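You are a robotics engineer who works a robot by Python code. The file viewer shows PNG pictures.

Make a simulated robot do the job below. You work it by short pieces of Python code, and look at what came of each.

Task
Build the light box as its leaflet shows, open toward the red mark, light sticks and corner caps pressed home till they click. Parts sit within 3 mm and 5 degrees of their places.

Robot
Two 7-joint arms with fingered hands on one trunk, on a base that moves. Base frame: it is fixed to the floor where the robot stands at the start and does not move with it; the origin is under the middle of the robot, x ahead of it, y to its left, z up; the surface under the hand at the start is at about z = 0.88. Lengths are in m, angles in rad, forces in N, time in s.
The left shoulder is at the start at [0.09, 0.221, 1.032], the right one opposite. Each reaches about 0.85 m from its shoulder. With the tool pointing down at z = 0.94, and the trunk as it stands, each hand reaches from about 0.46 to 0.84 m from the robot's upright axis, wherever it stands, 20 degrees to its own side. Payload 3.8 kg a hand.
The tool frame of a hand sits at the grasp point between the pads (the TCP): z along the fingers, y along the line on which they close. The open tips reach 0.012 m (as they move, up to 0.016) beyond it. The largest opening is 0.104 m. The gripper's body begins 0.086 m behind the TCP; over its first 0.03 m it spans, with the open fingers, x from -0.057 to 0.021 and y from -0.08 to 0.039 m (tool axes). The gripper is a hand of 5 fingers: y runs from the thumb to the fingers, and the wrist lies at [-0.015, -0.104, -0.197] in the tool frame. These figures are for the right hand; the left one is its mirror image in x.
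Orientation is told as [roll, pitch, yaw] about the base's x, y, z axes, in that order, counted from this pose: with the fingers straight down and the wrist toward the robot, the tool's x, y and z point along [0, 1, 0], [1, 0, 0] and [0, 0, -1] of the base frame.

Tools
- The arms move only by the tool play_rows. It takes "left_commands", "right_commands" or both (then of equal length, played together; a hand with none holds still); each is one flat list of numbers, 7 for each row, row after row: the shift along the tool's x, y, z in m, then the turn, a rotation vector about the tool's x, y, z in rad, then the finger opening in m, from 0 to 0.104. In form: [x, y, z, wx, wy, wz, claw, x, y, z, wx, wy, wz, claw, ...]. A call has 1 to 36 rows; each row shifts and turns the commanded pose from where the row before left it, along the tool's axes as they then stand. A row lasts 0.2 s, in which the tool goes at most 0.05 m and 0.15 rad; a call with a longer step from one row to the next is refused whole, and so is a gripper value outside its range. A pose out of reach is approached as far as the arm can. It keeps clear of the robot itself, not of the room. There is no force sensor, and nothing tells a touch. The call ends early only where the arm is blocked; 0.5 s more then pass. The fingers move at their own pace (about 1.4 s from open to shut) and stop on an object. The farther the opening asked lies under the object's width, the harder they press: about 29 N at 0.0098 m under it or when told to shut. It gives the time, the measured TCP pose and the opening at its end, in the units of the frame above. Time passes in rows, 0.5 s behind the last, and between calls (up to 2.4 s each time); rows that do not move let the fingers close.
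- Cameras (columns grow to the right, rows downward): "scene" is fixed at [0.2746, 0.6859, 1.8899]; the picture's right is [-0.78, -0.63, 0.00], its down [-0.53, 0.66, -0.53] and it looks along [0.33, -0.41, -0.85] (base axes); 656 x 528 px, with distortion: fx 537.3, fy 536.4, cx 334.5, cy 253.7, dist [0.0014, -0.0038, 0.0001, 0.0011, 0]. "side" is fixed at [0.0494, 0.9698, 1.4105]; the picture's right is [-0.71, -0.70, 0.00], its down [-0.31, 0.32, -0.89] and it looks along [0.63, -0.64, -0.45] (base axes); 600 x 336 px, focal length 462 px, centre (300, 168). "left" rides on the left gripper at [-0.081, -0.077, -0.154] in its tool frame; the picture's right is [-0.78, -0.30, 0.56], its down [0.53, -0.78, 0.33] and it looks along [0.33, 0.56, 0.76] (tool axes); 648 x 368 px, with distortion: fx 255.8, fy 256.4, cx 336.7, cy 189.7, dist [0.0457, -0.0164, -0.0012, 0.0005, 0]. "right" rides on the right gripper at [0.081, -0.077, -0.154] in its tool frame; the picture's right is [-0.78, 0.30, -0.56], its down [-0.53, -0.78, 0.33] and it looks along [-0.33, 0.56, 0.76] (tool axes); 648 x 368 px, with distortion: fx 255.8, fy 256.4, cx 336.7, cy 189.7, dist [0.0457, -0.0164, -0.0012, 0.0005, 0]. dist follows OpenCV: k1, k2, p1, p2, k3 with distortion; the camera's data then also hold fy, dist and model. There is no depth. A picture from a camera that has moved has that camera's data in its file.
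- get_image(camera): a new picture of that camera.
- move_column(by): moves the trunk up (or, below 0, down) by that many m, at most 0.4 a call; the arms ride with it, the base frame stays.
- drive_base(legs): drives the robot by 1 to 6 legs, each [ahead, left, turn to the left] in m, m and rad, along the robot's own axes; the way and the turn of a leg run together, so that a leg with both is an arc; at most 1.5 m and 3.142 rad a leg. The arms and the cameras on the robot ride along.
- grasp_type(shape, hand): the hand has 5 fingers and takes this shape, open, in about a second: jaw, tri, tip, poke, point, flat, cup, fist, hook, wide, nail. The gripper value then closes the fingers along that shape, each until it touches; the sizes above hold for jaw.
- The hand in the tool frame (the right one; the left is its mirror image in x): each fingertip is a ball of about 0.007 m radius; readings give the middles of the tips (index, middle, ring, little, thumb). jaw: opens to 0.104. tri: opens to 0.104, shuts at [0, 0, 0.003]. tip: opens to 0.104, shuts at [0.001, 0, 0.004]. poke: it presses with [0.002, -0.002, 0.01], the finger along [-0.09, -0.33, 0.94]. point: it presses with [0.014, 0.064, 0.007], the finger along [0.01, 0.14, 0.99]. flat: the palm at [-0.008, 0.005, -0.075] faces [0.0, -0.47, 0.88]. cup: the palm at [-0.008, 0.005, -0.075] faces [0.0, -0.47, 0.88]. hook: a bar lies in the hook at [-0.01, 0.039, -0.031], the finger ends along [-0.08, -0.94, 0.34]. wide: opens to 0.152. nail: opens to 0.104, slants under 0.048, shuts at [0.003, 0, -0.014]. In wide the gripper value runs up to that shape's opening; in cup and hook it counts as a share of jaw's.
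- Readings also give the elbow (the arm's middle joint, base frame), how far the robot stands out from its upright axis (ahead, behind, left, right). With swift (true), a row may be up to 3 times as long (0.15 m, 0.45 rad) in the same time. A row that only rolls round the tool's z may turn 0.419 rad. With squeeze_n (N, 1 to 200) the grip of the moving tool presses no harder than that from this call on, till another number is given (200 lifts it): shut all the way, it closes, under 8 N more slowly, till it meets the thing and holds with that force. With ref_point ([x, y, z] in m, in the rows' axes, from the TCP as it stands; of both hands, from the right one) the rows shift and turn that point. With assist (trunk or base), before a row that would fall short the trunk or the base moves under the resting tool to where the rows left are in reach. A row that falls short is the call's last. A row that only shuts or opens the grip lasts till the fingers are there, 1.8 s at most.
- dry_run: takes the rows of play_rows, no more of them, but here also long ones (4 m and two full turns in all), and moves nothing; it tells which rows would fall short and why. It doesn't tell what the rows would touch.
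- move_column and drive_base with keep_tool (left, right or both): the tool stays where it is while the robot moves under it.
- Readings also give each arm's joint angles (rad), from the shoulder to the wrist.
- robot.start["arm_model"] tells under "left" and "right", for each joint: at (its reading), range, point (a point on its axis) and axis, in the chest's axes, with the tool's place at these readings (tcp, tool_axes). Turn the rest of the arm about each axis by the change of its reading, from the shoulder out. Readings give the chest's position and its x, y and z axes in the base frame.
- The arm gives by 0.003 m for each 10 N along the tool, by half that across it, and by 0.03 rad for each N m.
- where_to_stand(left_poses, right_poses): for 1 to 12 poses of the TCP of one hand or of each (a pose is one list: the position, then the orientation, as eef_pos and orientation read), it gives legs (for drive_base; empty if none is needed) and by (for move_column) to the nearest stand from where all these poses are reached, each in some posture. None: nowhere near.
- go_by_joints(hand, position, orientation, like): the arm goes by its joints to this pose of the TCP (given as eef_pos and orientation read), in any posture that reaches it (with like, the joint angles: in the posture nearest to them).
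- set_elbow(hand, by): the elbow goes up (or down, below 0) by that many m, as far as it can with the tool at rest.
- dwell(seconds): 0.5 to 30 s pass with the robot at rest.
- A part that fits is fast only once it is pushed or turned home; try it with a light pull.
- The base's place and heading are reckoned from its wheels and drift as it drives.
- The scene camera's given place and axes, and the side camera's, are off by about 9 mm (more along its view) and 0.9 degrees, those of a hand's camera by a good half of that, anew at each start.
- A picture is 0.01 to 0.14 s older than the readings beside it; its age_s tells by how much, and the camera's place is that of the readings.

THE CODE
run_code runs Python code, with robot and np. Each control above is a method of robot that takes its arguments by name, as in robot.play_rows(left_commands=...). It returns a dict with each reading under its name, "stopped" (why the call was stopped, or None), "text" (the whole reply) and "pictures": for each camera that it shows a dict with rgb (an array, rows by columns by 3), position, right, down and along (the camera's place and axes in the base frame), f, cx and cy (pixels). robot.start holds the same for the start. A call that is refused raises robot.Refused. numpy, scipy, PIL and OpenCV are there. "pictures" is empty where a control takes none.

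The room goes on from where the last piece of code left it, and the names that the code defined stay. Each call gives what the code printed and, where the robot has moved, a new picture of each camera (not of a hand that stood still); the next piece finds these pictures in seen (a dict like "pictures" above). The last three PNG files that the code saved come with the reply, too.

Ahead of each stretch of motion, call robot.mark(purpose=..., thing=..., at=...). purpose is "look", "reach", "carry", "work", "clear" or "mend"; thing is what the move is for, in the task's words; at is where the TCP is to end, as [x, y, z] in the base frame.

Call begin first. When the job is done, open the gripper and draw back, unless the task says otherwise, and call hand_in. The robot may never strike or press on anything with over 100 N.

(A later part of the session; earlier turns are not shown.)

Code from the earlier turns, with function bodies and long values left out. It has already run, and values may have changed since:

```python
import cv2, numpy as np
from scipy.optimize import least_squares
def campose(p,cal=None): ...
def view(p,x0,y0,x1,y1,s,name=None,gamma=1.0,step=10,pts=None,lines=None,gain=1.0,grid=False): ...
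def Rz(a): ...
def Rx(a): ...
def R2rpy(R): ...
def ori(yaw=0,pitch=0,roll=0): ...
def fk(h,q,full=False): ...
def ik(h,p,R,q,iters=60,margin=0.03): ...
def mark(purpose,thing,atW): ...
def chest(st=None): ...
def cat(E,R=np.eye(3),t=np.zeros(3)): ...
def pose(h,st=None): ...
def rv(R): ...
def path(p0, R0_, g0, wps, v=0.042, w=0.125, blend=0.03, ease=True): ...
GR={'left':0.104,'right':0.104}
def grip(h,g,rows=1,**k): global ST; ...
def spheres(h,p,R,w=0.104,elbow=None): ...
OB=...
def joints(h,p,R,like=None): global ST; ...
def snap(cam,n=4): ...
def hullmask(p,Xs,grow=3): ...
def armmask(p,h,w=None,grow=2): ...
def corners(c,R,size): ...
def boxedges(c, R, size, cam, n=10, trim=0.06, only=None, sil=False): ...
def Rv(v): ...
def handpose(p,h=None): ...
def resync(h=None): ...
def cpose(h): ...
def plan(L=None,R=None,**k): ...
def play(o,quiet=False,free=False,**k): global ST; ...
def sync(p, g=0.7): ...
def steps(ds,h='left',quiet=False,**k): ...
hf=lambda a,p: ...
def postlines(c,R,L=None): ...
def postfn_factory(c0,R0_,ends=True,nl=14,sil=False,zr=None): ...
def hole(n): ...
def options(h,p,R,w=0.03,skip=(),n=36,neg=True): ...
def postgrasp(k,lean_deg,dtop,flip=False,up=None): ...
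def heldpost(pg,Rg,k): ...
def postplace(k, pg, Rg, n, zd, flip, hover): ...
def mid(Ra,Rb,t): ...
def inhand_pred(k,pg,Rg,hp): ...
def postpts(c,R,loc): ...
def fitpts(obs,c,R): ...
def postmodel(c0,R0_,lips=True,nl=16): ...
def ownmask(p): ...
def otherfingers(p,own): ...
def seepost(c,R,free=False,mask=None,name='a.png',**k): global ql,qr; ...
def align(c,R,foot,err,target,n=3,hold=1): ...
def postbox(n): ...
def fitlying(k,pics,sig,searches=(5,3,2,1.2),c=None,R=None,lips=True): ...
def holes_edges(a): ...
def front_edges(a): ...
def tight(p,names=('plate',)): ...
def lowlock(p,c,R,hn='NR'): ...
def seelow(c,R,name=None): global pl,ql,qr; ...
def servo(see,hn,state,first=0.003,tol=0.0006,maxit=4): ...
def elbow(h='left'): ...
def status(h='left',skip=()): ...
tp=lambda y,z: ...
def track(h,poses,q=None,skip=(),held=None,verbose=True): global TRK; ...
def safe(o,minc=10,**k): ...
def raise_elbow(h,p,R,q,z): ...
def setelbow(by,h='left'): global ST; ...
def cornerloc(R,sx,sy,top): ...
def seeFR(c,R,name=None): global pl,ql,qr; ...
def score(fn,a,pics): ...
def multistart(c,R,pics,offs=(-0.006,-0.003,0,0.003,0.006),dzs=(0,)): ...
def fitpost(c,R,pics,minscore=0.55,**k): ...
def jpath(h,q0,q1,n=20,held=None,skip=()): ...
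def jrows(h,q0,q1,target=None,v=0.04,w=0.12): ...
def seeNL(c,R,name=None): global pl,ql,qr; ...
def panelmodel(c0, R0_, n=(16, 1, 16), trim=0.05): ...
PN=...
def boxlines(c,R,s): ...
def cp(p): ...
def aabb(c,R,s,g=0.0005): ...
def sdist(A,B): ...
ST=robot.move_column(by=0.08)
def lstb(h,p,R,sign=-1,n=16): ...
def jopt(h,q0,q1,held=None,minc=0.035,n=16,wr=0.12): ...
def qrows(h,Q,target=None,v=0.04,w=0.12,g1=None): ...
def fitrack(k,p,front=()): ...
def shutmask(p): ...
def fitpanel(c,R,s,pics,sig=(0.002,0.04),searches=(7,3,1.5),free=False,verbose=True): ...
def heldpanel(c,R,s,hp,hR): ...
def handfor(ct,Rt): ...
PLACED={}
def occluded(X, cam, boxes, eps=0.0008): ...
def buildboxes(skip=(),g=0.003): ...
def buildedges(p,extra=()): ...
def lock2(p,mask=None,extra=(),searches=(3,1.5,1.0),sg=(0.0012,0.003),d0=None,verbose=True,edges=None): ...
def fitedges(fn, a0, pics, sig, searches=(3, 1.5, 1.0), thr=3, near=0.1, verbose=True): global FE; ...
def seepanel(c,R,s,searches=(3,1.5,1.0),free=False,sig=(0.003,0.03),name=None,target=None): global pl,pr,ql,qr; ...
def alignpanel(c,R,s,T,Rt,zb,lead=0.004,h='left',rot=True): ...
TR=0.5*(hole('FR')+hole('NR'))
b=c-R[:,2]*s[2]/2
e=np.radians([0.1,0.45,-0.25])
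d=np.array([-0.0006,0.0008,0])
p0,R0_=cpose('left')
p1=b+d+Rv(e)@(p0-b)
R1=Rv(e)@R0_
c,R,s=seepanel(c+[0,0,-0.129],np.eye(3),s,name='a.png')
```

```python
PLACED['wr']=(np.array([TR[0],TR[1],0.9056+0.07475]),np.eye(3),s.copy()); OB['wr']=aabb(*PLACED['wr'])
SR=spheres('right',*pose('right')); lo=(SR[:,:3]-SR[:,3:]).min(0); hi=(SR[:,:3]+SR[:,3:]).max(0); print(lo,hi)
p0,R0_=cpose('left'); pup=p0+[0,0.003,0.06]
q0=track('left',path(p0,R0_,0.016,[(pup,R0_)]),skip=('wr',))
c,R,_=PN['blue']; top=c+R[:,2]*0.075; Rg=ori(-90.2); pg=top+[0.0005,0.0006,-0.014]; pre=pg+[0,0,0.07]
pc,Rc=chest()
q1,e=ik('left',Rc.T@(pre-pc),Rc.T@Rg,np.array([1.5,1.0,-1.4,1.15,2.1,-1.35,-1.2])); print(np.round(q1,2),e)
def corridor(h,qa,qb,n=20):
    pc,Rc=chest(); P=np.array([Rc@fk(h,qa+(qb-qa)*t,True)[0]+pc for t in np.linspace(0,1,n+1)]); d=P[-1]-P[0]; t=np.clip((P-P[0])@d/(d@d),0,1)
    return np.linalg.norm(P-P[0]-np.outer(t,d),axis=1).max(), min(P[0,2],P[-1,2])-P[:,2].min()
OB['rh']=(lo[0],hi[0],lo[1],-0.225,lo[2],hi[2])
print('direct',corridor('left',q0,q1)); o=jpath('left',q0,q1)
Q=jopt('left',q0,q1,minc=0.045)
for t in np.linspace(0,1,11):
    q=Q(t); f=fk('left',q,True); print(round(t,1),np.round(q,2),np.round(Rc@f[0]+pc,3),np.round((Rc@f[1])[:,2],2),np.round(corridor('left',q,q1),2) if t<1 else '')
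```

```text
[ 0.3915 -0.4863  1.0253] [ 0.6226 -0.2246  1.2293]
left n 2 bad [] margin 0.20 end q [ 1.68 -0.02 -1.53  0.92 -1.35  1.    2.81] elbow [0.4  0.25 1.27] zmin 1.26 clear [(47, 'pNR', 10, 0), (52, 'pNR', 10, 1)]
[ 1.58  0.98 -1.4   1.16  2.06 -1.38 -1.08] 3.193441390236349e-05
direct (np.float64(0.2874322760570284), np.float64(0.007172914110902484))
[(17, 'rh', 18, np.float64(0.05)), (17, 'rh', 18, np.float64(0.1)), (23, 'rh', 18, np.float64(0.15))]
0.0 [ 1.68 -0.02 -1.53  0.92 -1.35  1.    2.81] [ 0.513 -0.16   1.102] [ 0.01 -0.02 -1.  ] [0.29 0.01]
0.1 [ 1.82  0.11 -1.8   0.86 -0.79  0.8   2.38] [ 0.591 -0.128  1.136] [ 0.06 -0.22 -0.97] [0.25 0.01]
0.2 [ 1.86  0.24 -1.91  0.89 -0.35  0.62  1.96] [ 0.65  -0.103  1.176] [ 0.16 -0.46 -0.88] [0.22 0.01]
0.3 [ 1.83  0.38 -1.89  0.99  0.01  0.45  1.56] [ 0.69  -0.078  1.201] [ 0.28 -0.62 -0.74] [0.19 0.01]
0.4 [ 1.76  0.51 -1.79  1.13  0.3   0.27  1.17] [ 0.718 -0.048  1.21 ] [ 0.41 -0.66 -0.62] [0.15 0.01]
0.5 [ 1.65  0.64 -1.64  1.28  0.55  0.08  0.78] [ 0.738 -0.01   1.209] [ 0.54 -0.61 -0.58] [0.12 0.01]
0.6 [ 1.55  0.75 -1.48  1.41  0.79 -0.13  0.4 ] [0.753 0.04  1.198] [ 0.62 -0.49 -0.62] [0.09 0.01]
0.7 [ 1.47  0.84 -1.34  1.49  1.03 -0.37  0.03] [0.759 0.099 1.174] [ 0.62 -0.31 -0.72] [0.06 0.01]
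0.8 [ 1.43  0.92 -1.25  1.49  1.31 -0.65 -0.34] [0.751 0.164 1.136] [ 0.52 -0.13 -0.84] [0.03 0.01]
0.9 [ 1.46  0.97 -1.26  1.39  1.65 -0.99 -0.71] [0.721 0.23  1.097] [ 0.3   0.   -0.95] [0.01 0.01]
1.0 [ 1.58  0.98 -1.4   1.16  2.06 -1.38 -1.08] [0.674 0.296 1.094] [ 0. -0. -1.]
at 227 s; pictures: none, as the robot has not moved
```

```python
def cmin(h,q,w=0.03,held=None):
    pc,Rc=chest(); F=fk(h,q,True); p=Rc@F[0]+pc; R=Rc@F[1]; S=spheres(h,p,R,w,Rc@F[2][3]+pc); B=np.array(list(OB.values()))
    d=np.maximum(B[:,None,0::2]-S[None,:,:3],S[None,:,:3]-B[:,None,1::2]); return (np.linalg.norm(np.maximum(d,0),axis=2)+np.minimum(d.max(2),0)-S[None,:,3]).min(),p,R
def fa(qa):
    r=[]; _,pa,Ra=cmin('left',qa); r+=list((pa-pup)/np.sqrt(8))+list(0.1*rv(R0_.T@Ra)/np.sqrt(8)); P=[];Rs=[]
    for t in np.linspace(0,1,9):
        d,p,R=cmin('left',qa+(q1-qa)*t); P.append(p); Rs.append(R); r.append(5*max(0,0.048-d))
    for i in range(8): r+=list(P[i+1]-P[i])+list(0.1*rv(Rs[i].T@Rs[i+1]))
    r+=[max(0,0.55-qa[5]),0.1*(qa[2]+1.3),5*max(0,corridor('left',qa,q1,8)[0]-0.14)]
    return np.array(r)
qa=least_squares(fa,Q(0.35),max_nfev=40).x; _,pa,Ra=cmin('left',qa); print(np.round(qa,2),pa,Ra[:,2],corridor('left',qa,q1))
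o=jpath('left',qa,q1)
for p,R,g in o[1::3]: print(np.round(p,3),np.round(R[:,2],2))
ps=path(p0,R0_,0.016,[(pup,R0_,0.016,0.03),(pup+[0.005,0.04,0.04],R0_),(pa,Ra)],blend=0.02); GR['left']=0.016; safe({'left':ps},skip=('wr',)); GR['left']=0.0
```

```text
[ 1.31  1.07 -1.51  2.08  2.51  0.54 -1.33] [0.6049 0.0713 1.1503] [ 0.6312 -0.5906 -0.5027] (np.float64(0.050835193267090704), np.float64(0.003119635540010046))
[(44, 'blue', 30, np.float64(0.95)), (45, 'blue', 10, np.float64(1.0)), (51, 'blue', 30, np.float64(0.9))]
[0.617 0.067 1.148] [ 0.58 -0.61 -0.53]
[0.635 0.071 1.138] [ 0.51 -0.61 -0.61]
[0.653 0.091 1.124] [ 0.44 -0.55 -0.71]
[0.668 0.125 1.109] [ 0.36 -0.46 -0.82]
[0.678 0.173 1.097] [ 0.26 -0.32 -0.91]
[0.681 0.231 1.091] [ 0.15 -0.16 -0.98]
[0.674 0.296 1.094] [ 0. -0. -1.]
left n 14 bad [] margin 0.00 end q [ 2.23  0.77 -2.56  2.08 -0.73 -0.91  2.46] elbow [0.39 0.5  1.36] zmin 1.25 clear [(17, 'rh', 8, 0), (19, 'rh', 8, 1), (33, 'rh', 8, 2)]
dry 14 rows: every row is in reach
at 227 s; pictures: scene, side
```

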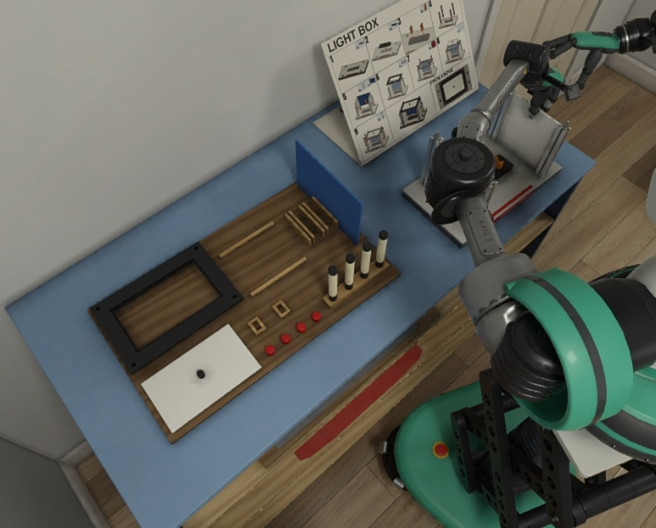

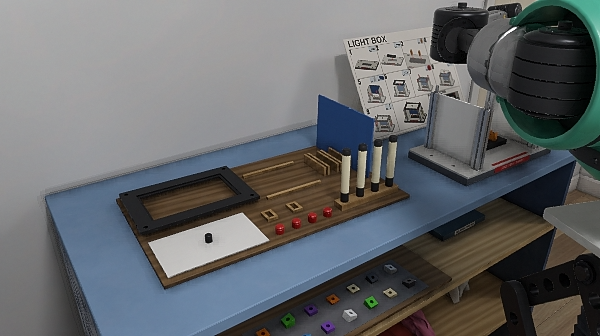

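```python
def fa(qa):
    r=[]
    for (a,b,mc) in((q0b,qa,0.04),(qa,q1,0.048)):
        P=[];Rs=[]
        for t in np.linspace(0,1,7):
            d,p,R=cmin('left',a+(b-a)*t); P.append(p); Rs.append(R); r.append(5*max(0,mc-d))
        for i in range(6): r+=list(P[i+1]-P[i])+list(0.1*rv(Rs[i].T@Rs[i+1]))
    r+=[3*max(0,0.5-qa[5]),0.1*(qa[2]+1.4),5*max(0,corridor('left',qa,q1,8)[0]-0.14)]
    return np.array(r)
pup2=pup+[0.005,0.04,0.04]
q0b=track('left',path(p0,R0_,0.016,[(pup,R0_),(pup2,R0_)]),skip=('wr',))
qa=least_squares(fa,Q(0.3),max_nfev=40).x; _,pa,Ra=cmin('left',qa); print(np.round(qa,2),pa,Ra[:,2],corridor('left',qa,q1))
for a,b in((q0b,qa),(qa,q1)):
    o=jpath('left',a,b)
    for p,R,g in o[1::3]: print(np.round(p,3),np.round(R[:,2],2))
ps=path(p0,R0_,0.016,[(pup,R0_,0.016,0.03),(pup2,R0_),(pa,Ra)],blend=0.02); GR['left']=0.016; safe({'left':ps},skip=('wr',)); GR['left']=0.0
```

```text
left n 4 bad [] margin 0.15 end q [ 1.74  0.13 -1.5   1.09 -1.33  1.05  2.85] elbow [0.42 0.3  1.29] zmin 1.25 clear [(17, 'rh', 8, 0), (24, 'rh', 8, 1), (46, 'rh', 8, 2)]
[ 2.05  1.16 -2.25  1.97  1.34  0.5   0.11] [0.5897 0.1076 1.1915] [ 0.394  -0.7976 -0.4567] (np.float64(0.09275724251870196), np.float64(0.003542751871091987))
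[(72, 'rh', 23, np.float64(0.05)), (80, 'rh', 23, np.float64(0.1)), (90, 'pNR', 10, np.float64(0.15))]
[ 0.504 -0.1    1.144] [-0.02 -0.1  -0.99]
[ 0.486 -0.072  1.155] [-0.1  -0.27 -0.96]
[ 0.48  -0.047  1.175] [-0.15 -0.48 -0.86]
[ 0.491 -0.021  1.199] [-0.13 -0.69 -0.71]
[0.52  0.012 1.216] [-0.   -0.83 -0.56]
[0.558 0.055 1.216] [ 0.2  -0.87 -0.46]
[0.59  0.108 1.191] [ 0.39 -0.8  -0.46]
[(42, 'blue', 30, np.float64(0.85)), (42, 'blue', 30, np.float64(0.9)), (43, 'blue', 30, np.float64(0.95))]
[0.637 0.121 1.174] [ 0.49 -0.66 -0.56]
[0.693 0.151 1.15 ] [ 0.56 -0.45 -0.7 ]
[0.726 0.187 1.128] [ 0.54 -0.25 -0.81]
[0.737 0.222 1.109] [ 0.44 -0.1  -0.89]
[0.728 0.252 1.096] [ 0.31 -0.01 -0.95]
[0.705 0.276 1.09 ] [ 0.15  0.02 -0.99]
[0.674 0.296 1.094] [ 0. -0. -1.]
left n 14 bad [] margin 0.03 end q [ 0.59  1.   -0.52  1.97 -0.78  0.25  1.82] elbow [0.32 0.57 1.12] zmin 1.12 clear [(17, 'rh', 8, 0), (18, 'rh', 8, 1), (30, 'rh', 8, 2)]
dry 14 rows: every row is in reach
at 227 s; pictures: scene, side
```

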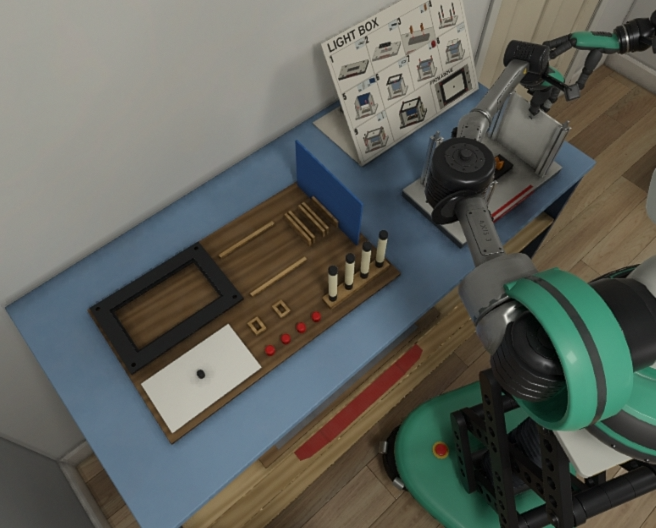

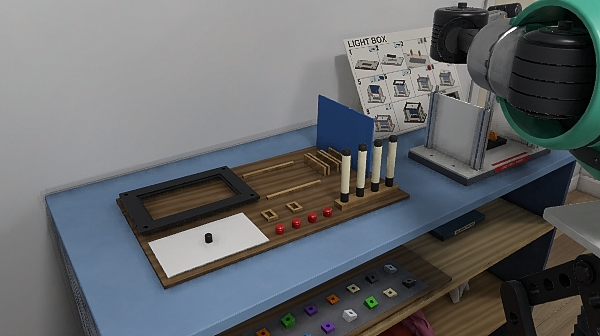

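```python
mark('clear','white side panel',pup2)
grip('left',0.016)
play({'left':path(p0,R0_,0.016,[(pup,R0_,0.016,0.025),(pup2,R0_)],blend=0.015)},free=True)
qn=np.array(ST['left_joint angles']); print(corridor('left',qn,qa)); o=jpath('left',qn,qa)
mark('reach','blue back panel',pg)
if min(cmin('left',qn+(qa-qn)*t)[0] for t in np.linspace(0,1,15))>0.035:
    joints('left',pa,Ra,like=[float(v) for v in qa]); resync('left')
    qn=np.array(ST['left_joint angles']); print(np.round(qn,2),corridor('left',qn,q1))
    if min(cmin('left',qn+(q1-qn)*t)[0] for t in np.linspace(0,1,15))>0.03 and corridor('left',qn,q1)[0]<0.17:
        joints('left',pre,Rg,like=[float(v) for v in q1]); resync('left'); status()
pl=snap('left',3); sync(pl,0.6); PN['blue']=fitrack('blue',pl)
view(pl,200,80,600,340,3,'a.png',step=20,gamma=0.8,lines=boxlines(*PN['blue'])); pr=snap('right',3); view(pr,0,0,330,368,3,'b.png',step=20,gamma=0.8)
```

```text
grip 0.0172 [[-0.0087, 0.0152, 0.0039], [0.0089, 0.0146, 0.0043], [0.0243, -0.0071, -0.0566], [0.0372, -0.0077, -0.0623], [0.0001, -0.0156, 0.0024]] None
left miss mm [ 2.  -0.8  3.2] deg [-0.09 -0.17  0.02] w 17.2 q [ 1.77  0.13 -1.53  1.08 -1.3   1.04  2.84] t 230.1
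(np.float64(0.06458266449773398), np.float64(0.0))
[(67, 'rh', 23, np.float64(0.05)), (75, 'rh', 23, np.float64(0.1)), (85, 'rh', 23, np.float64(0.15))]
t 233.7 stopped None
 left p [ 589.6  107.5 1190.9] rpy [ 19.6 -61.2 -85.9] w 17.2 q [ 1.96  1.19 -2.13  1.98  1.29  0.46  0.13]
 right p [ 547.1 -265.1 1059.5] rpy [ 25.4 -24.1  28.4] w 104.0 q [ 1.15  0.47 -0.24  0.61  1.57 -1.54 -0.97] 
 chest [0.0688, 0.1765, 1.2516] base [0.0832, 0.1661, -0.565]
[ 1.96  1.19 -2.13  1.98  1.29  0.46  0.13] (np.float64(0.09163598179632597), np.float64(0.004932211107804063))
t 236.4 stopped None
 left p [ 673.2  295.8 1093.8] rpy [  0.1  -0.1 -90. ] w 17.2 q [ 1.53  0.98 -1.31  1.17  2.01 -1.4  -1.06]
 right p [ 547.5 -265.1 1059.3] rpy [ 25.4 -24.1  28.4] w 104.0 q [ 1.14  0.47 -0.23  0.61  1.56 -1.55 -0.97] 
 chest [0.0691, 0.1763, 1.2518] base [0.0832, 0.1661, -0.565]
elbow [0.392 0.535 1.241] q [ 1.53  0.98 -1.31  1.17  2.01 -1.4  -1.06] clear [(46, 'blue', 10), (151, 'leaf3', 23), (165, 'st4', 10), (166, 'leaf2', 20)]
seen-cmd [ 0.3  1.2 -0.1] [-0.01  0.08  0.1 ]
fit [674.3 294.3 962.3   6.8   0.   -3.8 218.    4.  150. ] sd [0.4 0.4 1.8 3.9 0.2 3.9 0.  0.  0. ] n [30] med 0.15
at 236 s; pictures: scene, left, side, a.png, b.png
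```

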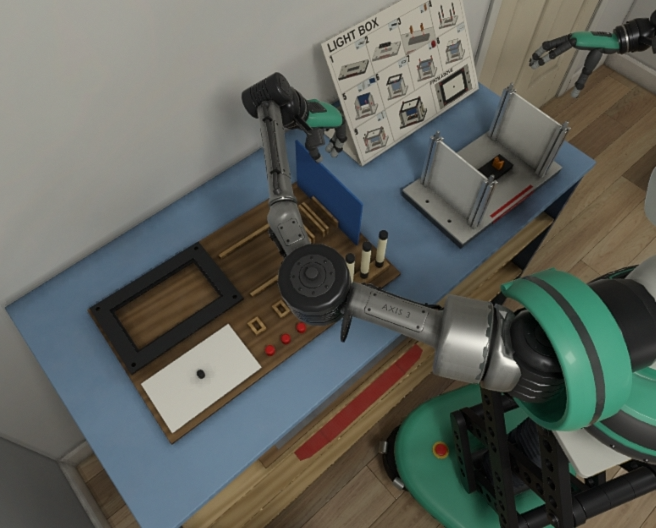

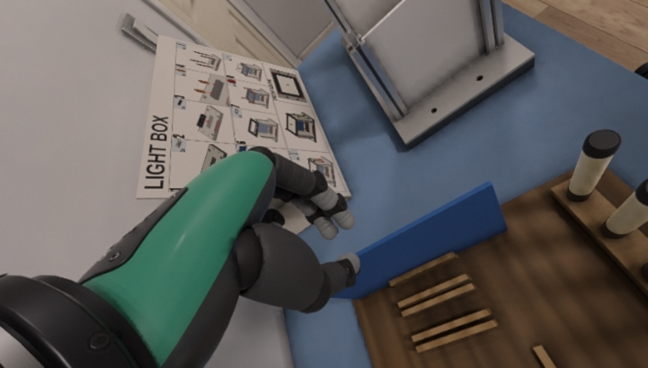

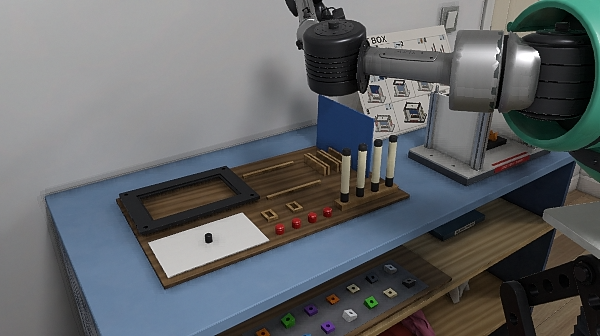

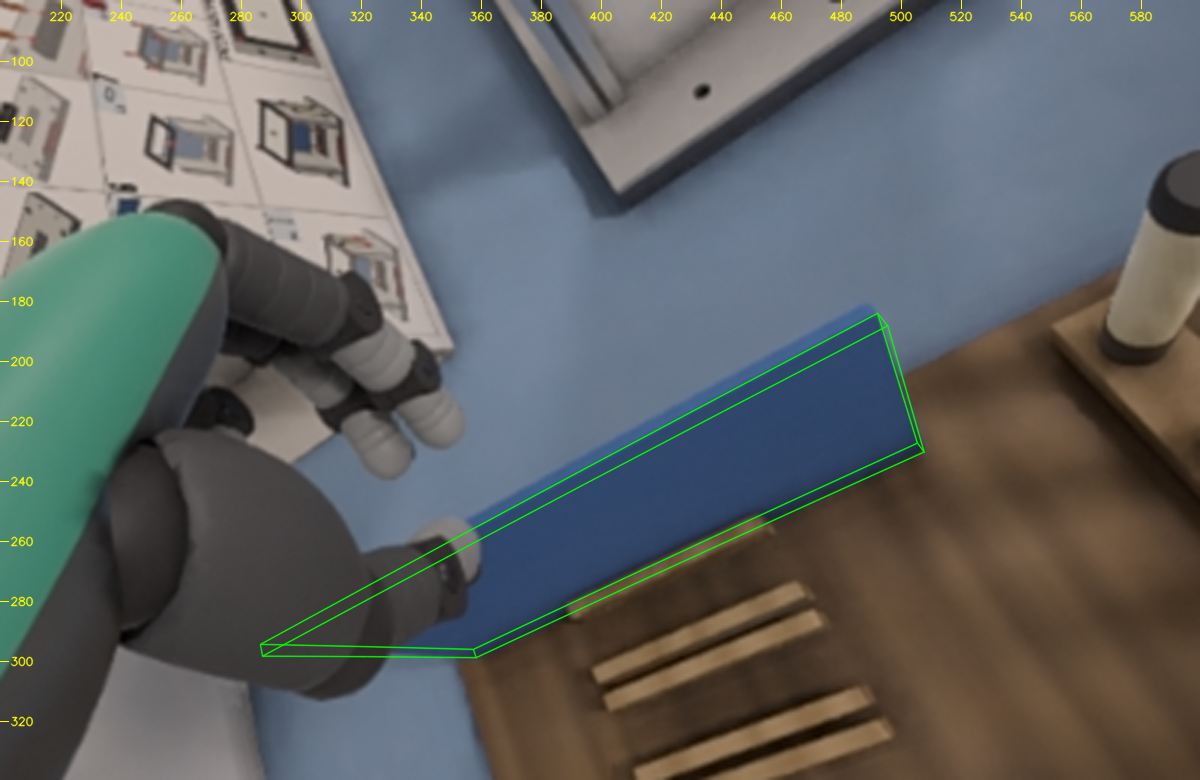

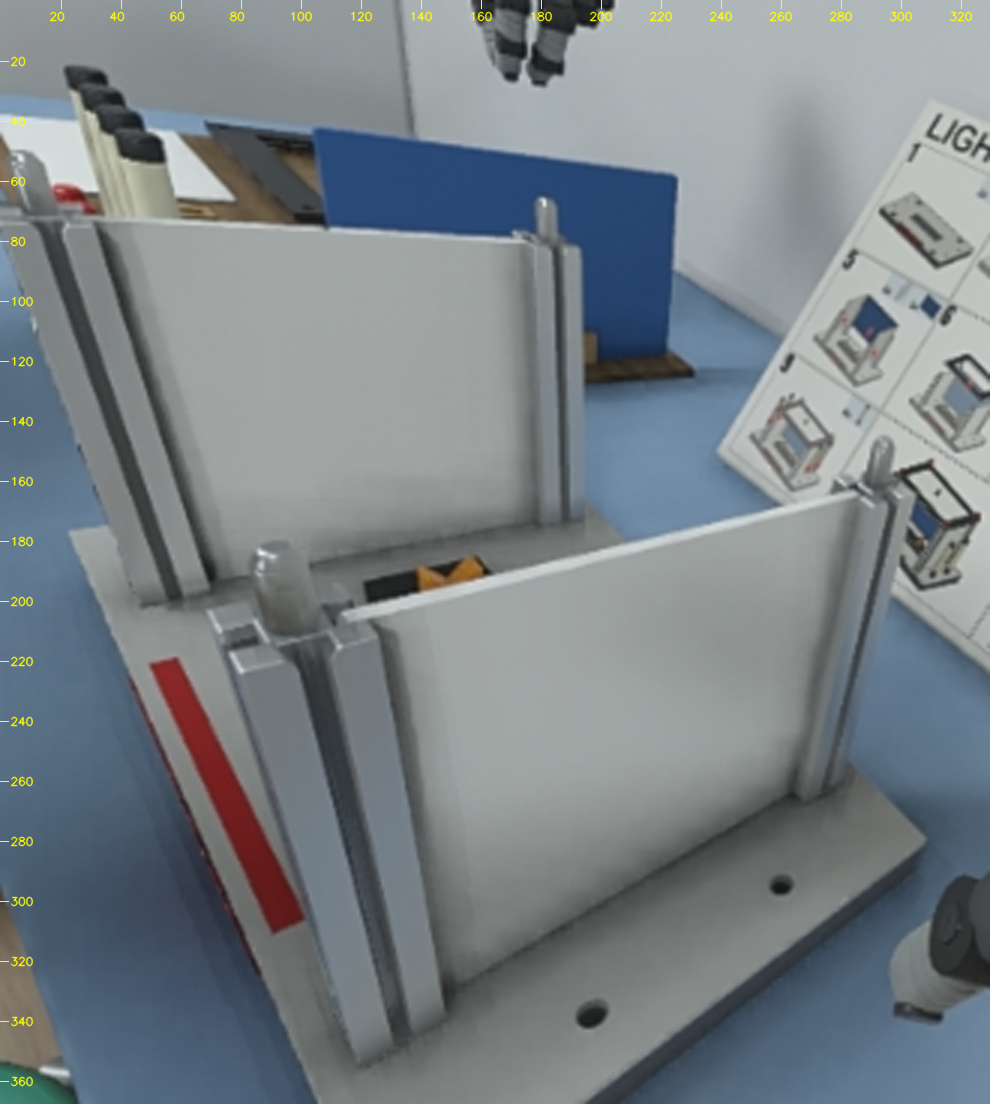

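```python
c,R,sb=PN['blue']; b=c-R[:,2]*0.075; R=Rx(0.03)@R; c=b+R[:,2]*0.075; sb=np.array([0.2185,0.004,0.1495])
q=dict(pl); q['mask']=hullmask(q,[corners(np.array([0.675,0.2955,0.9]),np.eye(3),(0.096,0.017,0.027))],2)|ownmask(q)
sc=snap('scene',3); sc['mask']=armmask(sc,'left')
a=fitedges(panelmodel(c,R),[*c,0,0,0,*sb],[q],[0.002,0.002,0.001]+[0.02,1e-4,0.01]+[1e-6]*3,searches=(3,2,1.2))
PN['blue']=[a[:3],Rv(a[3:6])@R,sb]; print(np.degrees(rv(PN['blue'][1])))
view(pl,300,150,540,320,5,'a.png',step=20,gamma=0.8,lines=boxlines(*PN['blue'])); view(sc,280,130,380,260,7,'b.png',gamma=0.8,lines=boxlines(*PN['blue']))
```

```text
fit [674.2 292.5 962.1  -0.8   0.    2.7 218.5   4.  149.5] sd [0.1 0.2 0.8 1.8 0.1 1.5 0.  0.  0. ] n [43] med [0.15]
[ 1.9342  0.0121 -0.3649]
at 236 s; pictures: a.png, b.png
```

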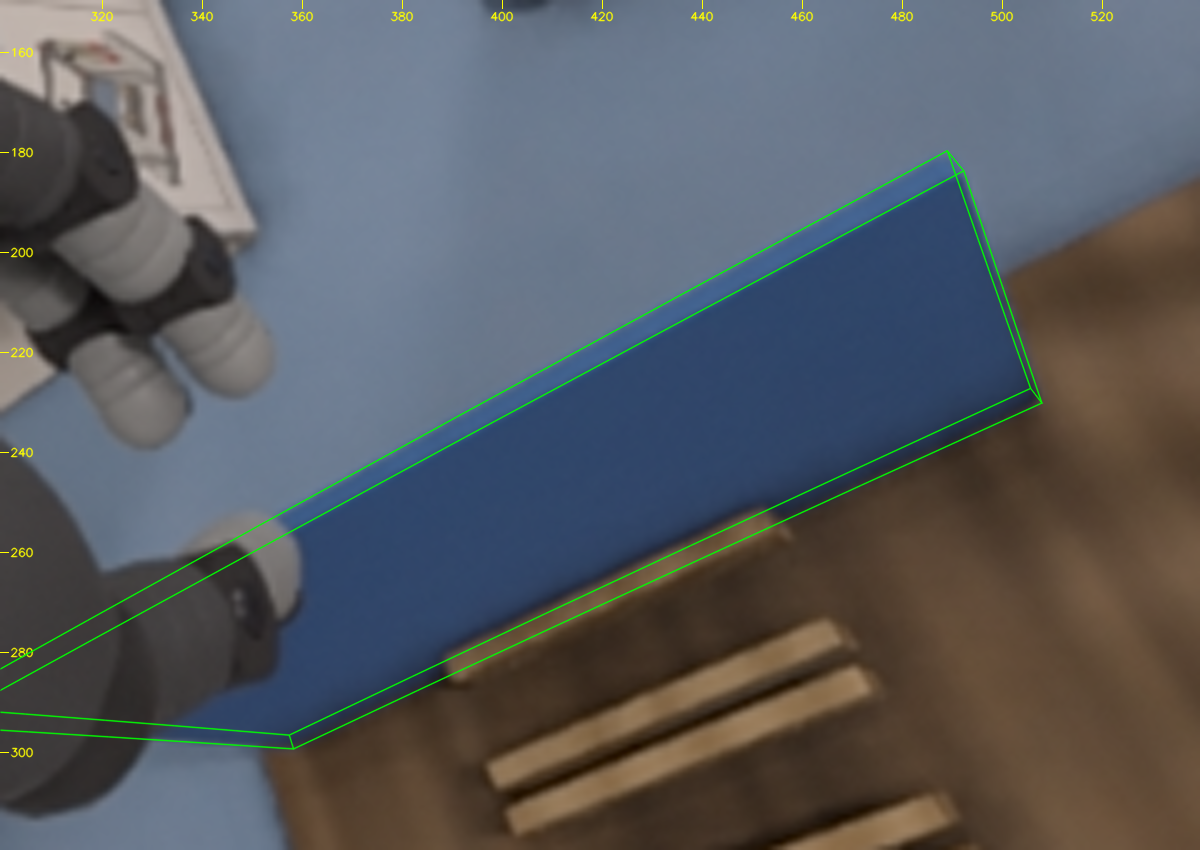

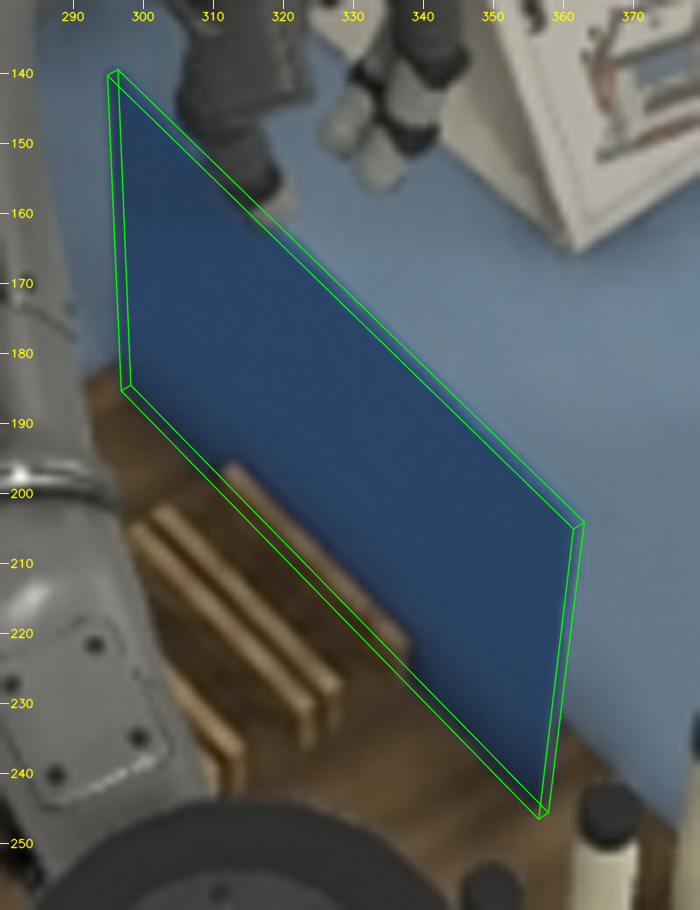

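```python
c,R,_=PN['blue']; OB['blue']=aabb(*PN['blue']); top=c+R[:,2]*0.07475; Rg=ori(-90.3); pg=top-R[:,2]*0.017+[0,0.0008,0]
mark('reach','blue back panel',pg)
o=plan(L=[(pg+[0,-0.0005,0.03],Rg,0.018,0.025),(pg,Rg,0.018,0.015)])
if safe(o,minc=20,skip=('blue',)):
    play(o); pl=snap('left',3); hg=handpose(pl); print(np.round((np.array(ST['left_fingertips'])@hg[1].T+hg[0])*1000,1),top)
    if abs(hg[0][1]-pg[1])<0.003:
        grip('left',0.0,squeeze_n=14)
        mark('carry','blue back panel',(0.589,-0.048,1.04))
        steps([(0,0,0.006),(0,0,0.012),(0,0.0,0.02),(0,0.0,0.03),(0,0.0,0.04),(-0.005,0,0.04),(-0.01,0,0.024)])
        pl=snap('left',3); hp,hR=handpose(pl); M=hR@hg[1].T; c=hp+M@(PN['blue'][0]-hg[0]); R=M@PN['blue'][1]
        pl['mask']=shutmask(pl)
        c,R,s=fitpanel(c,R,sb,[pl],searches=(4,2,1.2)); print(np.degrees(rv(R)))
        view(pl,250,100,580,340,3.6,'a.png',step=20,gamma=0.8,lines=boxlines(c,R,s))
```

```text
left n 5 bad [] margin 0.62 end q [ 1.41  0.97 -1.33  1.16  2.02 -1.28 -1.14] elbow [0.39 0.53 1.22] zmin 1.22 clear [(109, 'rack', 30, 4), (115, 'rack', 30, 3), (128, 'rack', 30, 2)]
dry 5 rows: every row is in reach
left miss mm [-0.1 -1.9  0.4] deg [-0.17  0.12 -0.15] w 18.1 q [ 1.39  0.96 -1.3   1.16  2.   -1.29 -1.14] t 237.8
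[[ 664.8  275.3 1015.4]
 [ 682.1  275.3 1015.2]
 [ 699.2  297.9 1074.3]
 [ 710.9  298.5 1081.7]
 [ 673.8  306.7 1017. ]] [0.6743 0.29   1.0368]
grip 0.0 [[-0.0096, 0.0063, 0.0044], [0.0075, 0.006, 0.0029], [0.0249, -0.0057, -0.0648], [0.0368, -0.007, -0.0705], [-0.0003, -0.0064, 0.0032]] None
steps read [-15.   -3.1 174.6] off [ 1.  -2.5  1.5] [-0.11  0.12 -0.15] w 0.0
fit [ 660.6  293.7 1136.8   26.5    6.5  -37.5  218.5    4.   149.5] sd [0.3 0.5 1.6 3.9 2.9 2.5 0.  0.  0. ] n [60] med 0.09
[ 3.3899  0.2711 -2.3965]
at 242 s; pictures: scene, left, side, a.png
```

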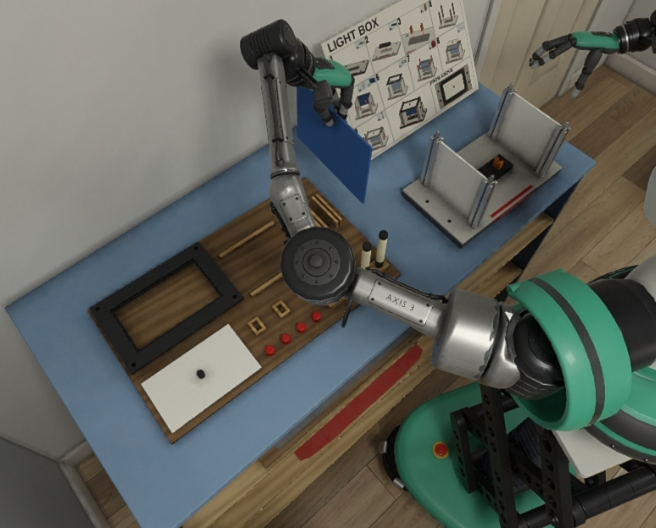

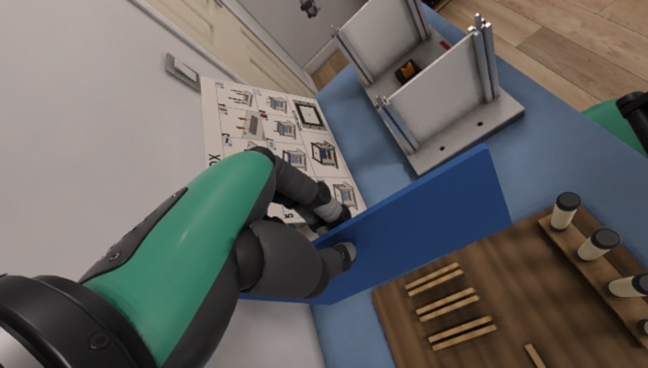

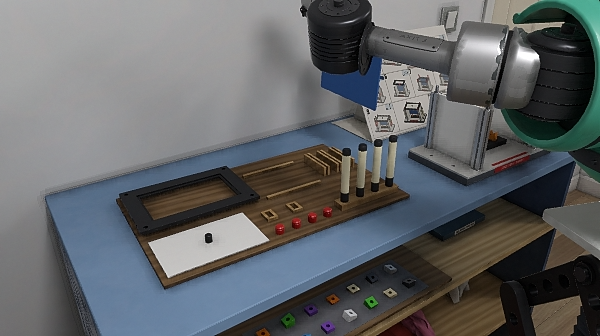

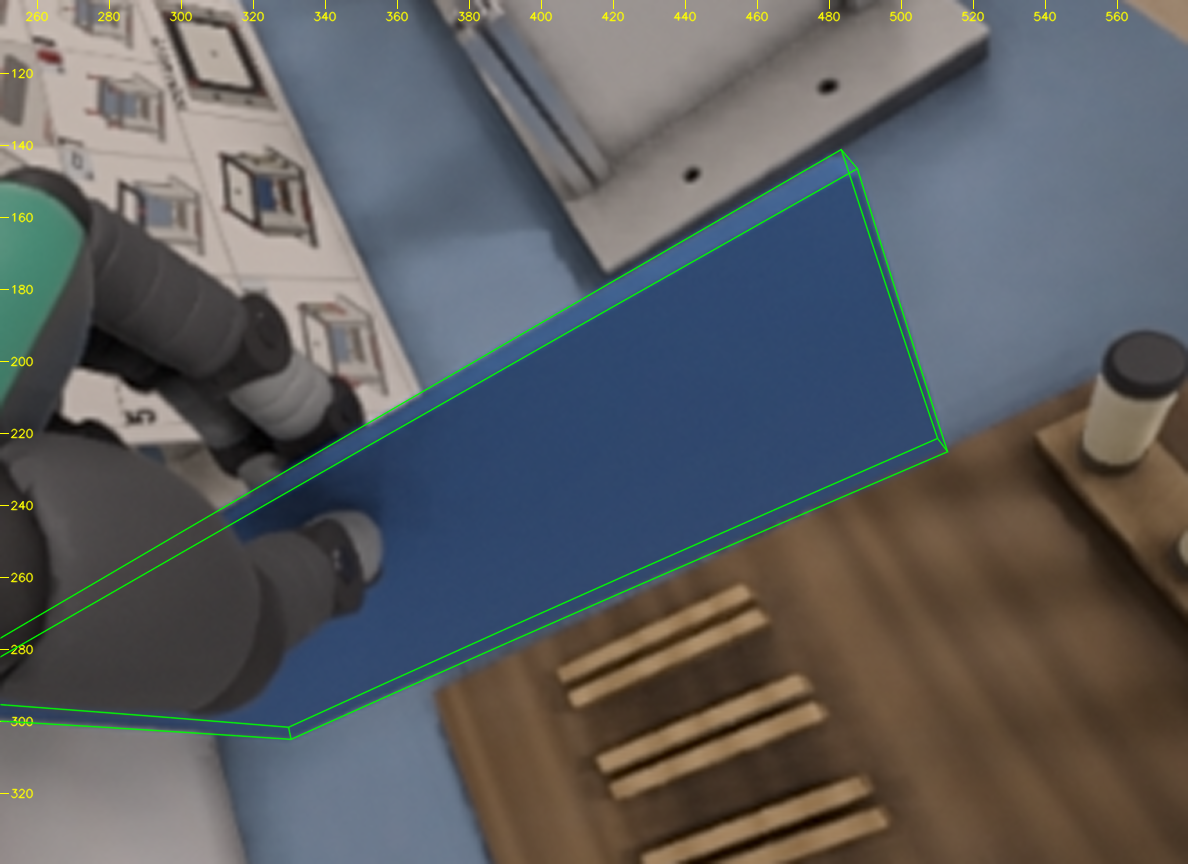

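```python
INH=(hR.T@(c-hp),hR.T@R); H=heldpanel(c,R,s,hp,hR); del OB['blue']
TB=0.5*(hole('FR')+hole('FL')); RB=Rz(np.pi/2)
pt,Rt=handfor(np.array([TB[0],TB[1],1.085+0.075]),RB); print(pt,np.degrees(R2rpy(Rt)))
p0,R0_=cpose('left')
o=plan(L=[((0.625,0.21,1.232),mid(R0_,Rt,0.3)),(pt+[0.002,0.035,0.008],Rt),(pt,Rt,None,0.02)],blend=0.03,w=0.11)
if safe(o,held=H,minc=5):
    play(o,free=True); status()
    hp,hR=pose('left'); c=hp+hR@INH[0]; R=hR@INH[1]
    c,R,s=seepanel(c,R,s,searches=(6,3,1.5,1),name='a.png',target=RB); print(hole('FR'),hole('FL'))
```

```text
[ 0.5893 -0.049   1.2156] [ 0.226  -3.4815  1.9768]
left n 18 bad [] margin 0.39 end q [ 1.97  0.04 -1.6   1.09  1.18 -1.61  1.38] elbow [0.39 0.28 1.35] zmin 1.28 clear [(10, 'pFL', 24, 17, 'held'), (12, 'pFL', 24, 16, 'held'), (16, 'pFL', 21, 15, 'held')]
dry 18 rows: every row is in reach
left miss mm [ 0.4 -1.  -1. ] deg [ 0.12 -0.12 -0.23] w 0.0 q [ 1.95  0.04 -1.58  1.1   1.16 -1.62  1.38] t 246.5
elbow [0.394 0.274 1.346] q [ 1.95  0.04 -1.58  1.1   1.16 -1.62  1.38] clear [(133, 'rh', 4), (152, 'pFL', 20), (159, 'pFR', 10), (174, 'wl', 20)]
left lock n 98 / 202 med 0.08 d [-2.1 -1.7 -0.1  3.  -0.8  1.8]
right lock n 228 / 267 med 0.14 d [-0.7  0.5 -0.8  0.3 -3.  -1.4]
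fit [ 589.2  -50.4 1158.9    2.    39.2  -18.   218.5    4.   149.5] sd [0.1 0.1 0.1 1.1 0.9 0.8 0.  0.  0. ] n [64, 57] med [0.14, 0.3]
bottom corners [ 584.  -159.3 1083.8] [ 588.9   59.2 1084.6] rot [ 0.23  2.12 -1.26] in hand [-0.5 -2.8 55.5] [ 2.4 -0.1  1.2]
[ 0.5891 -0.1631  0.9056] [0.5891 0.0671 0.9056]
at 246 s; pictures: scene, left, side, a.png
```

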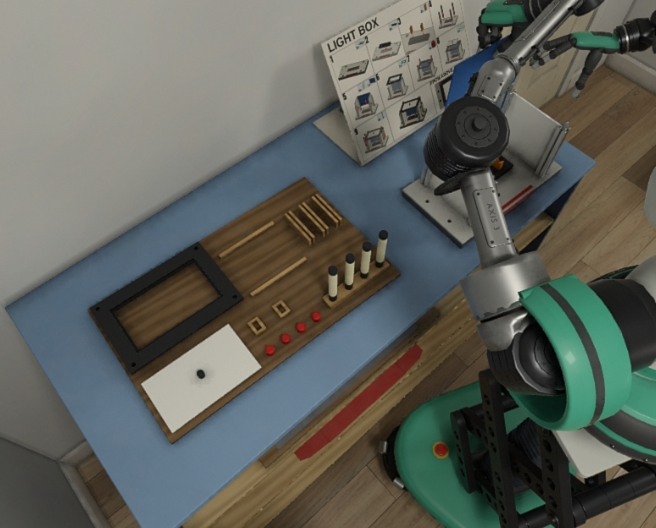

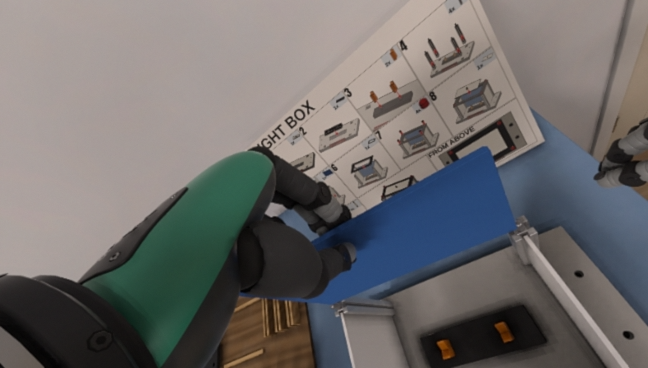

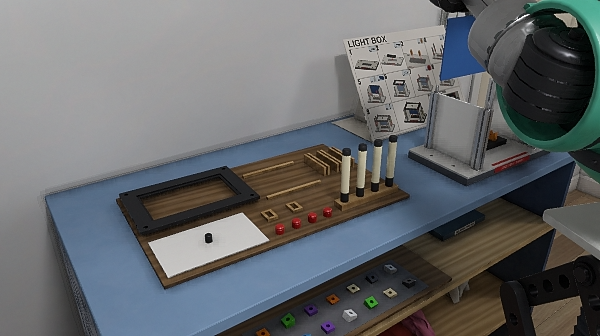

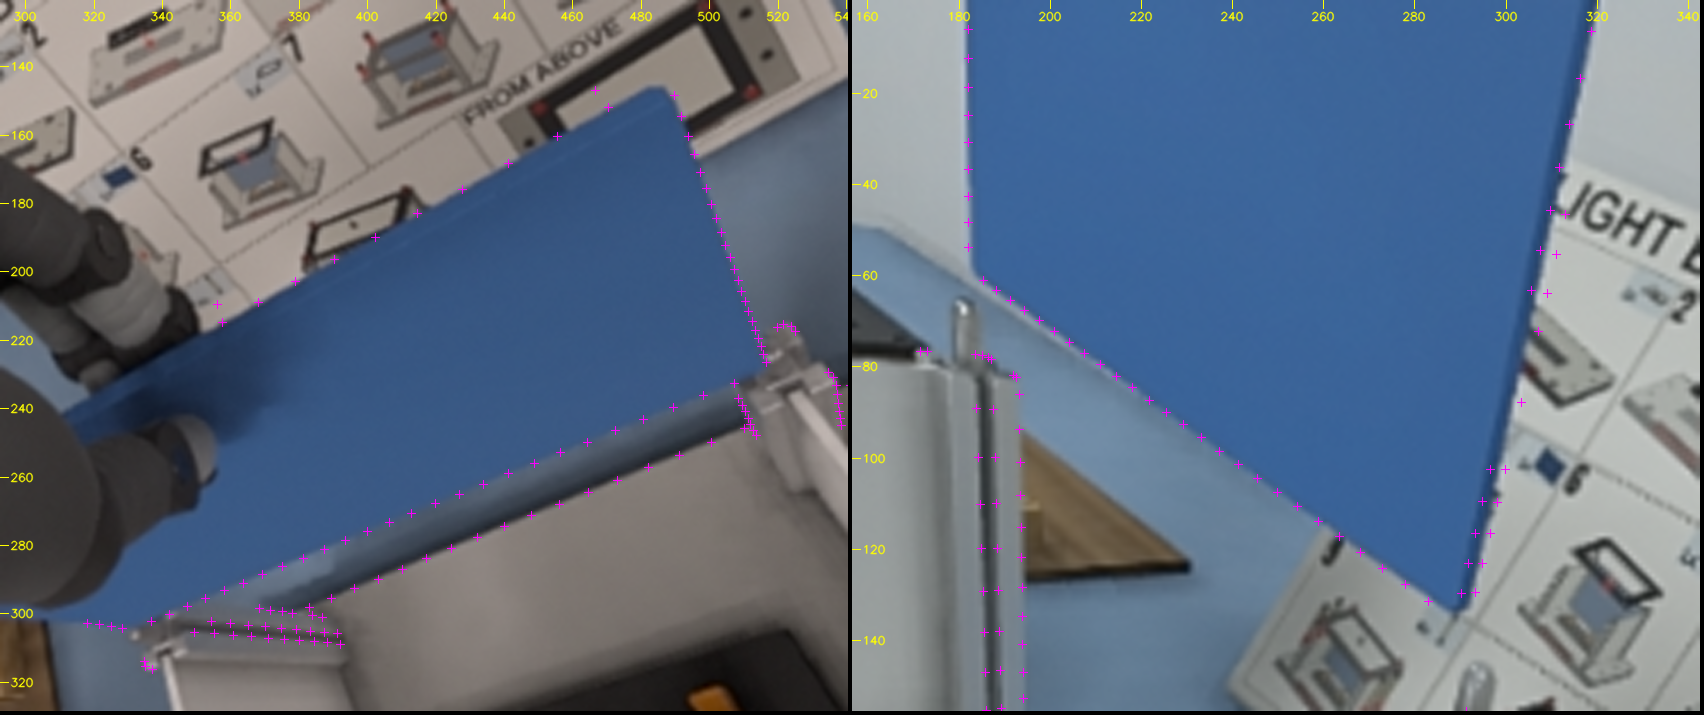

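```python
SIL=True
def panelmodel(c0,R0_,n=(16,1,16),trim=0.05):
    def fn(a,p):
        R=Rv(a[3:6])@R0_; E=boxedges(c0,R0_,a[6:9],campose(p)[1],n=n,trim=trim,only=(0,2),sil=SIL)
        return cat(E,R,a[:3])
    return fn
c,R,s2=seepanel(c,R,s,searches=(6,4,2,1),name='a.png',target=RB,free=True)
```

```text
left lock n 94 / 197 med 0.08 d [-1.9 -1.7  0.   3.1 -0.5  1.9]
right lock n 230 / 267 med 0.14 d [-0.7  0.5 -0.7  0.3 -3.  -1.3]
fit [ 587.9  -49.5 1162.    -6.2  -21.    -4.2  219.1    3.9  155.8] sd [0.1 0.3 0.2 1.1 2.4 1.2 0.6 0.2 0.5] n [55, 50] med [0.12, 0.11]
bottom corners [ 583.7 -159.2 1084.3] [ 589.5   59.9 1083.8] rot [-0.11  0.91 -1.51] in hand [ 0.4 -3.9 52.4] [ 1.1 -0.5  1.4]
at 246 s; pictures: a.png
```

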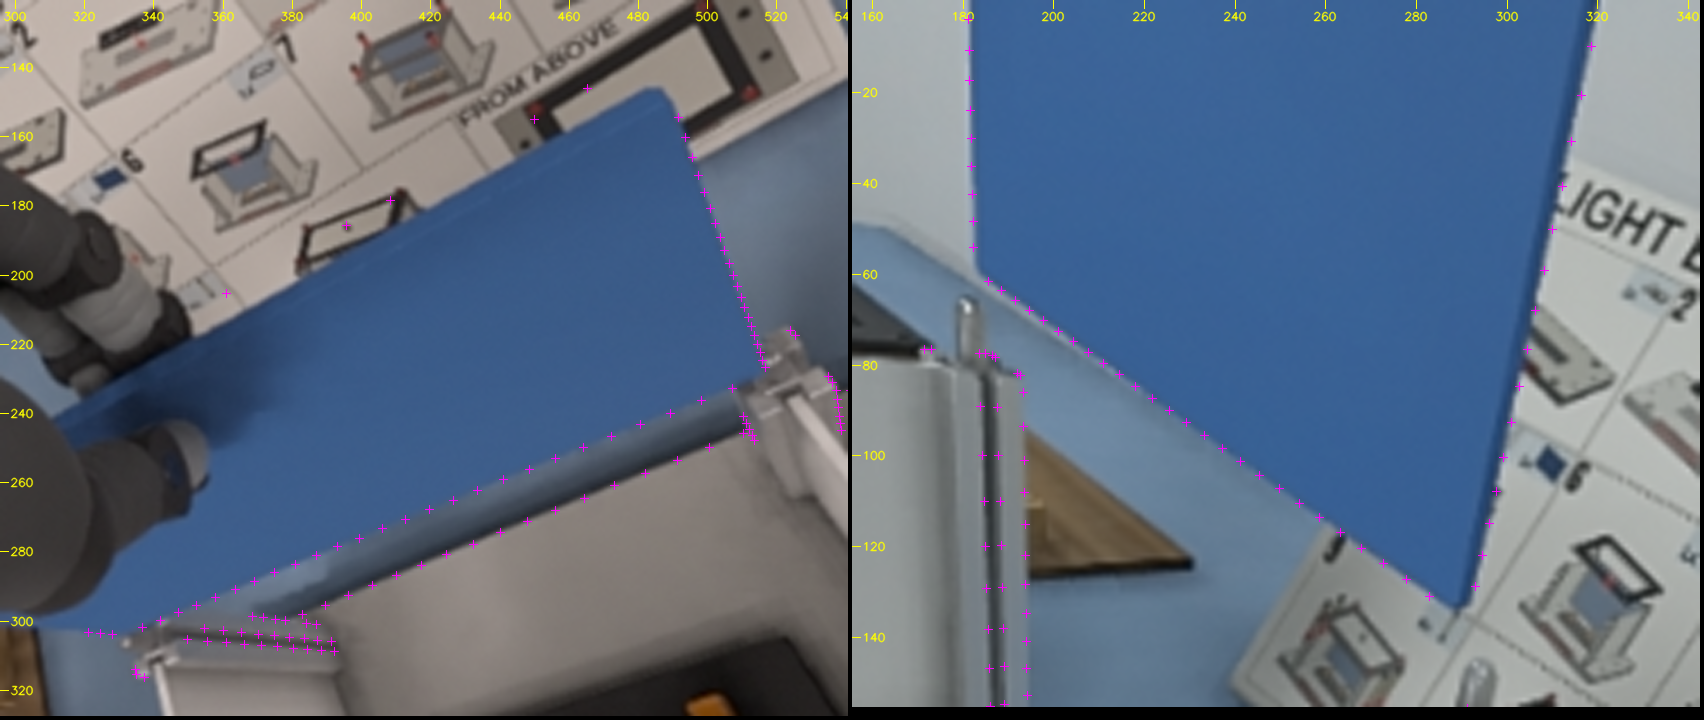

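```python
b=c-R[:,2]*s2[2]/2; s=np.array([0.2187,0.004,0.1495]); c=b+R[:,2]*s[2]/2
c,R,s=seepanel(c,R,s,searches=(2,1.5,1),name='a.png',target=RB)
```

```text
left lock n 95 / 197 med 0.08 d [-1.8 -1.7  0.   3.2 -0.2  2.1]
right lock n 229 / 267 med 0.15 d [-0.7  0.4 -0.8  0.6 -3.  -1.3]
fit [ 587.5  -49.7 1158.8   -0.1   -5.2    0.6  218.7    4.   149.5] sd [0.1 0.  0.1 1.  0.8 0.7 0.  0.  0. ] n [62, 51] med [0.1, 0.12]
bottom corners [ 583.9 -159.1 1084.3] [ 589.5   59.5 1083.8] rot [-0.11  0.61 -1.47] in hand [ 0.3 -4.5 55.6] [ 0.8 -0.5  1.3]
at 246 s; pictures: a.png
```

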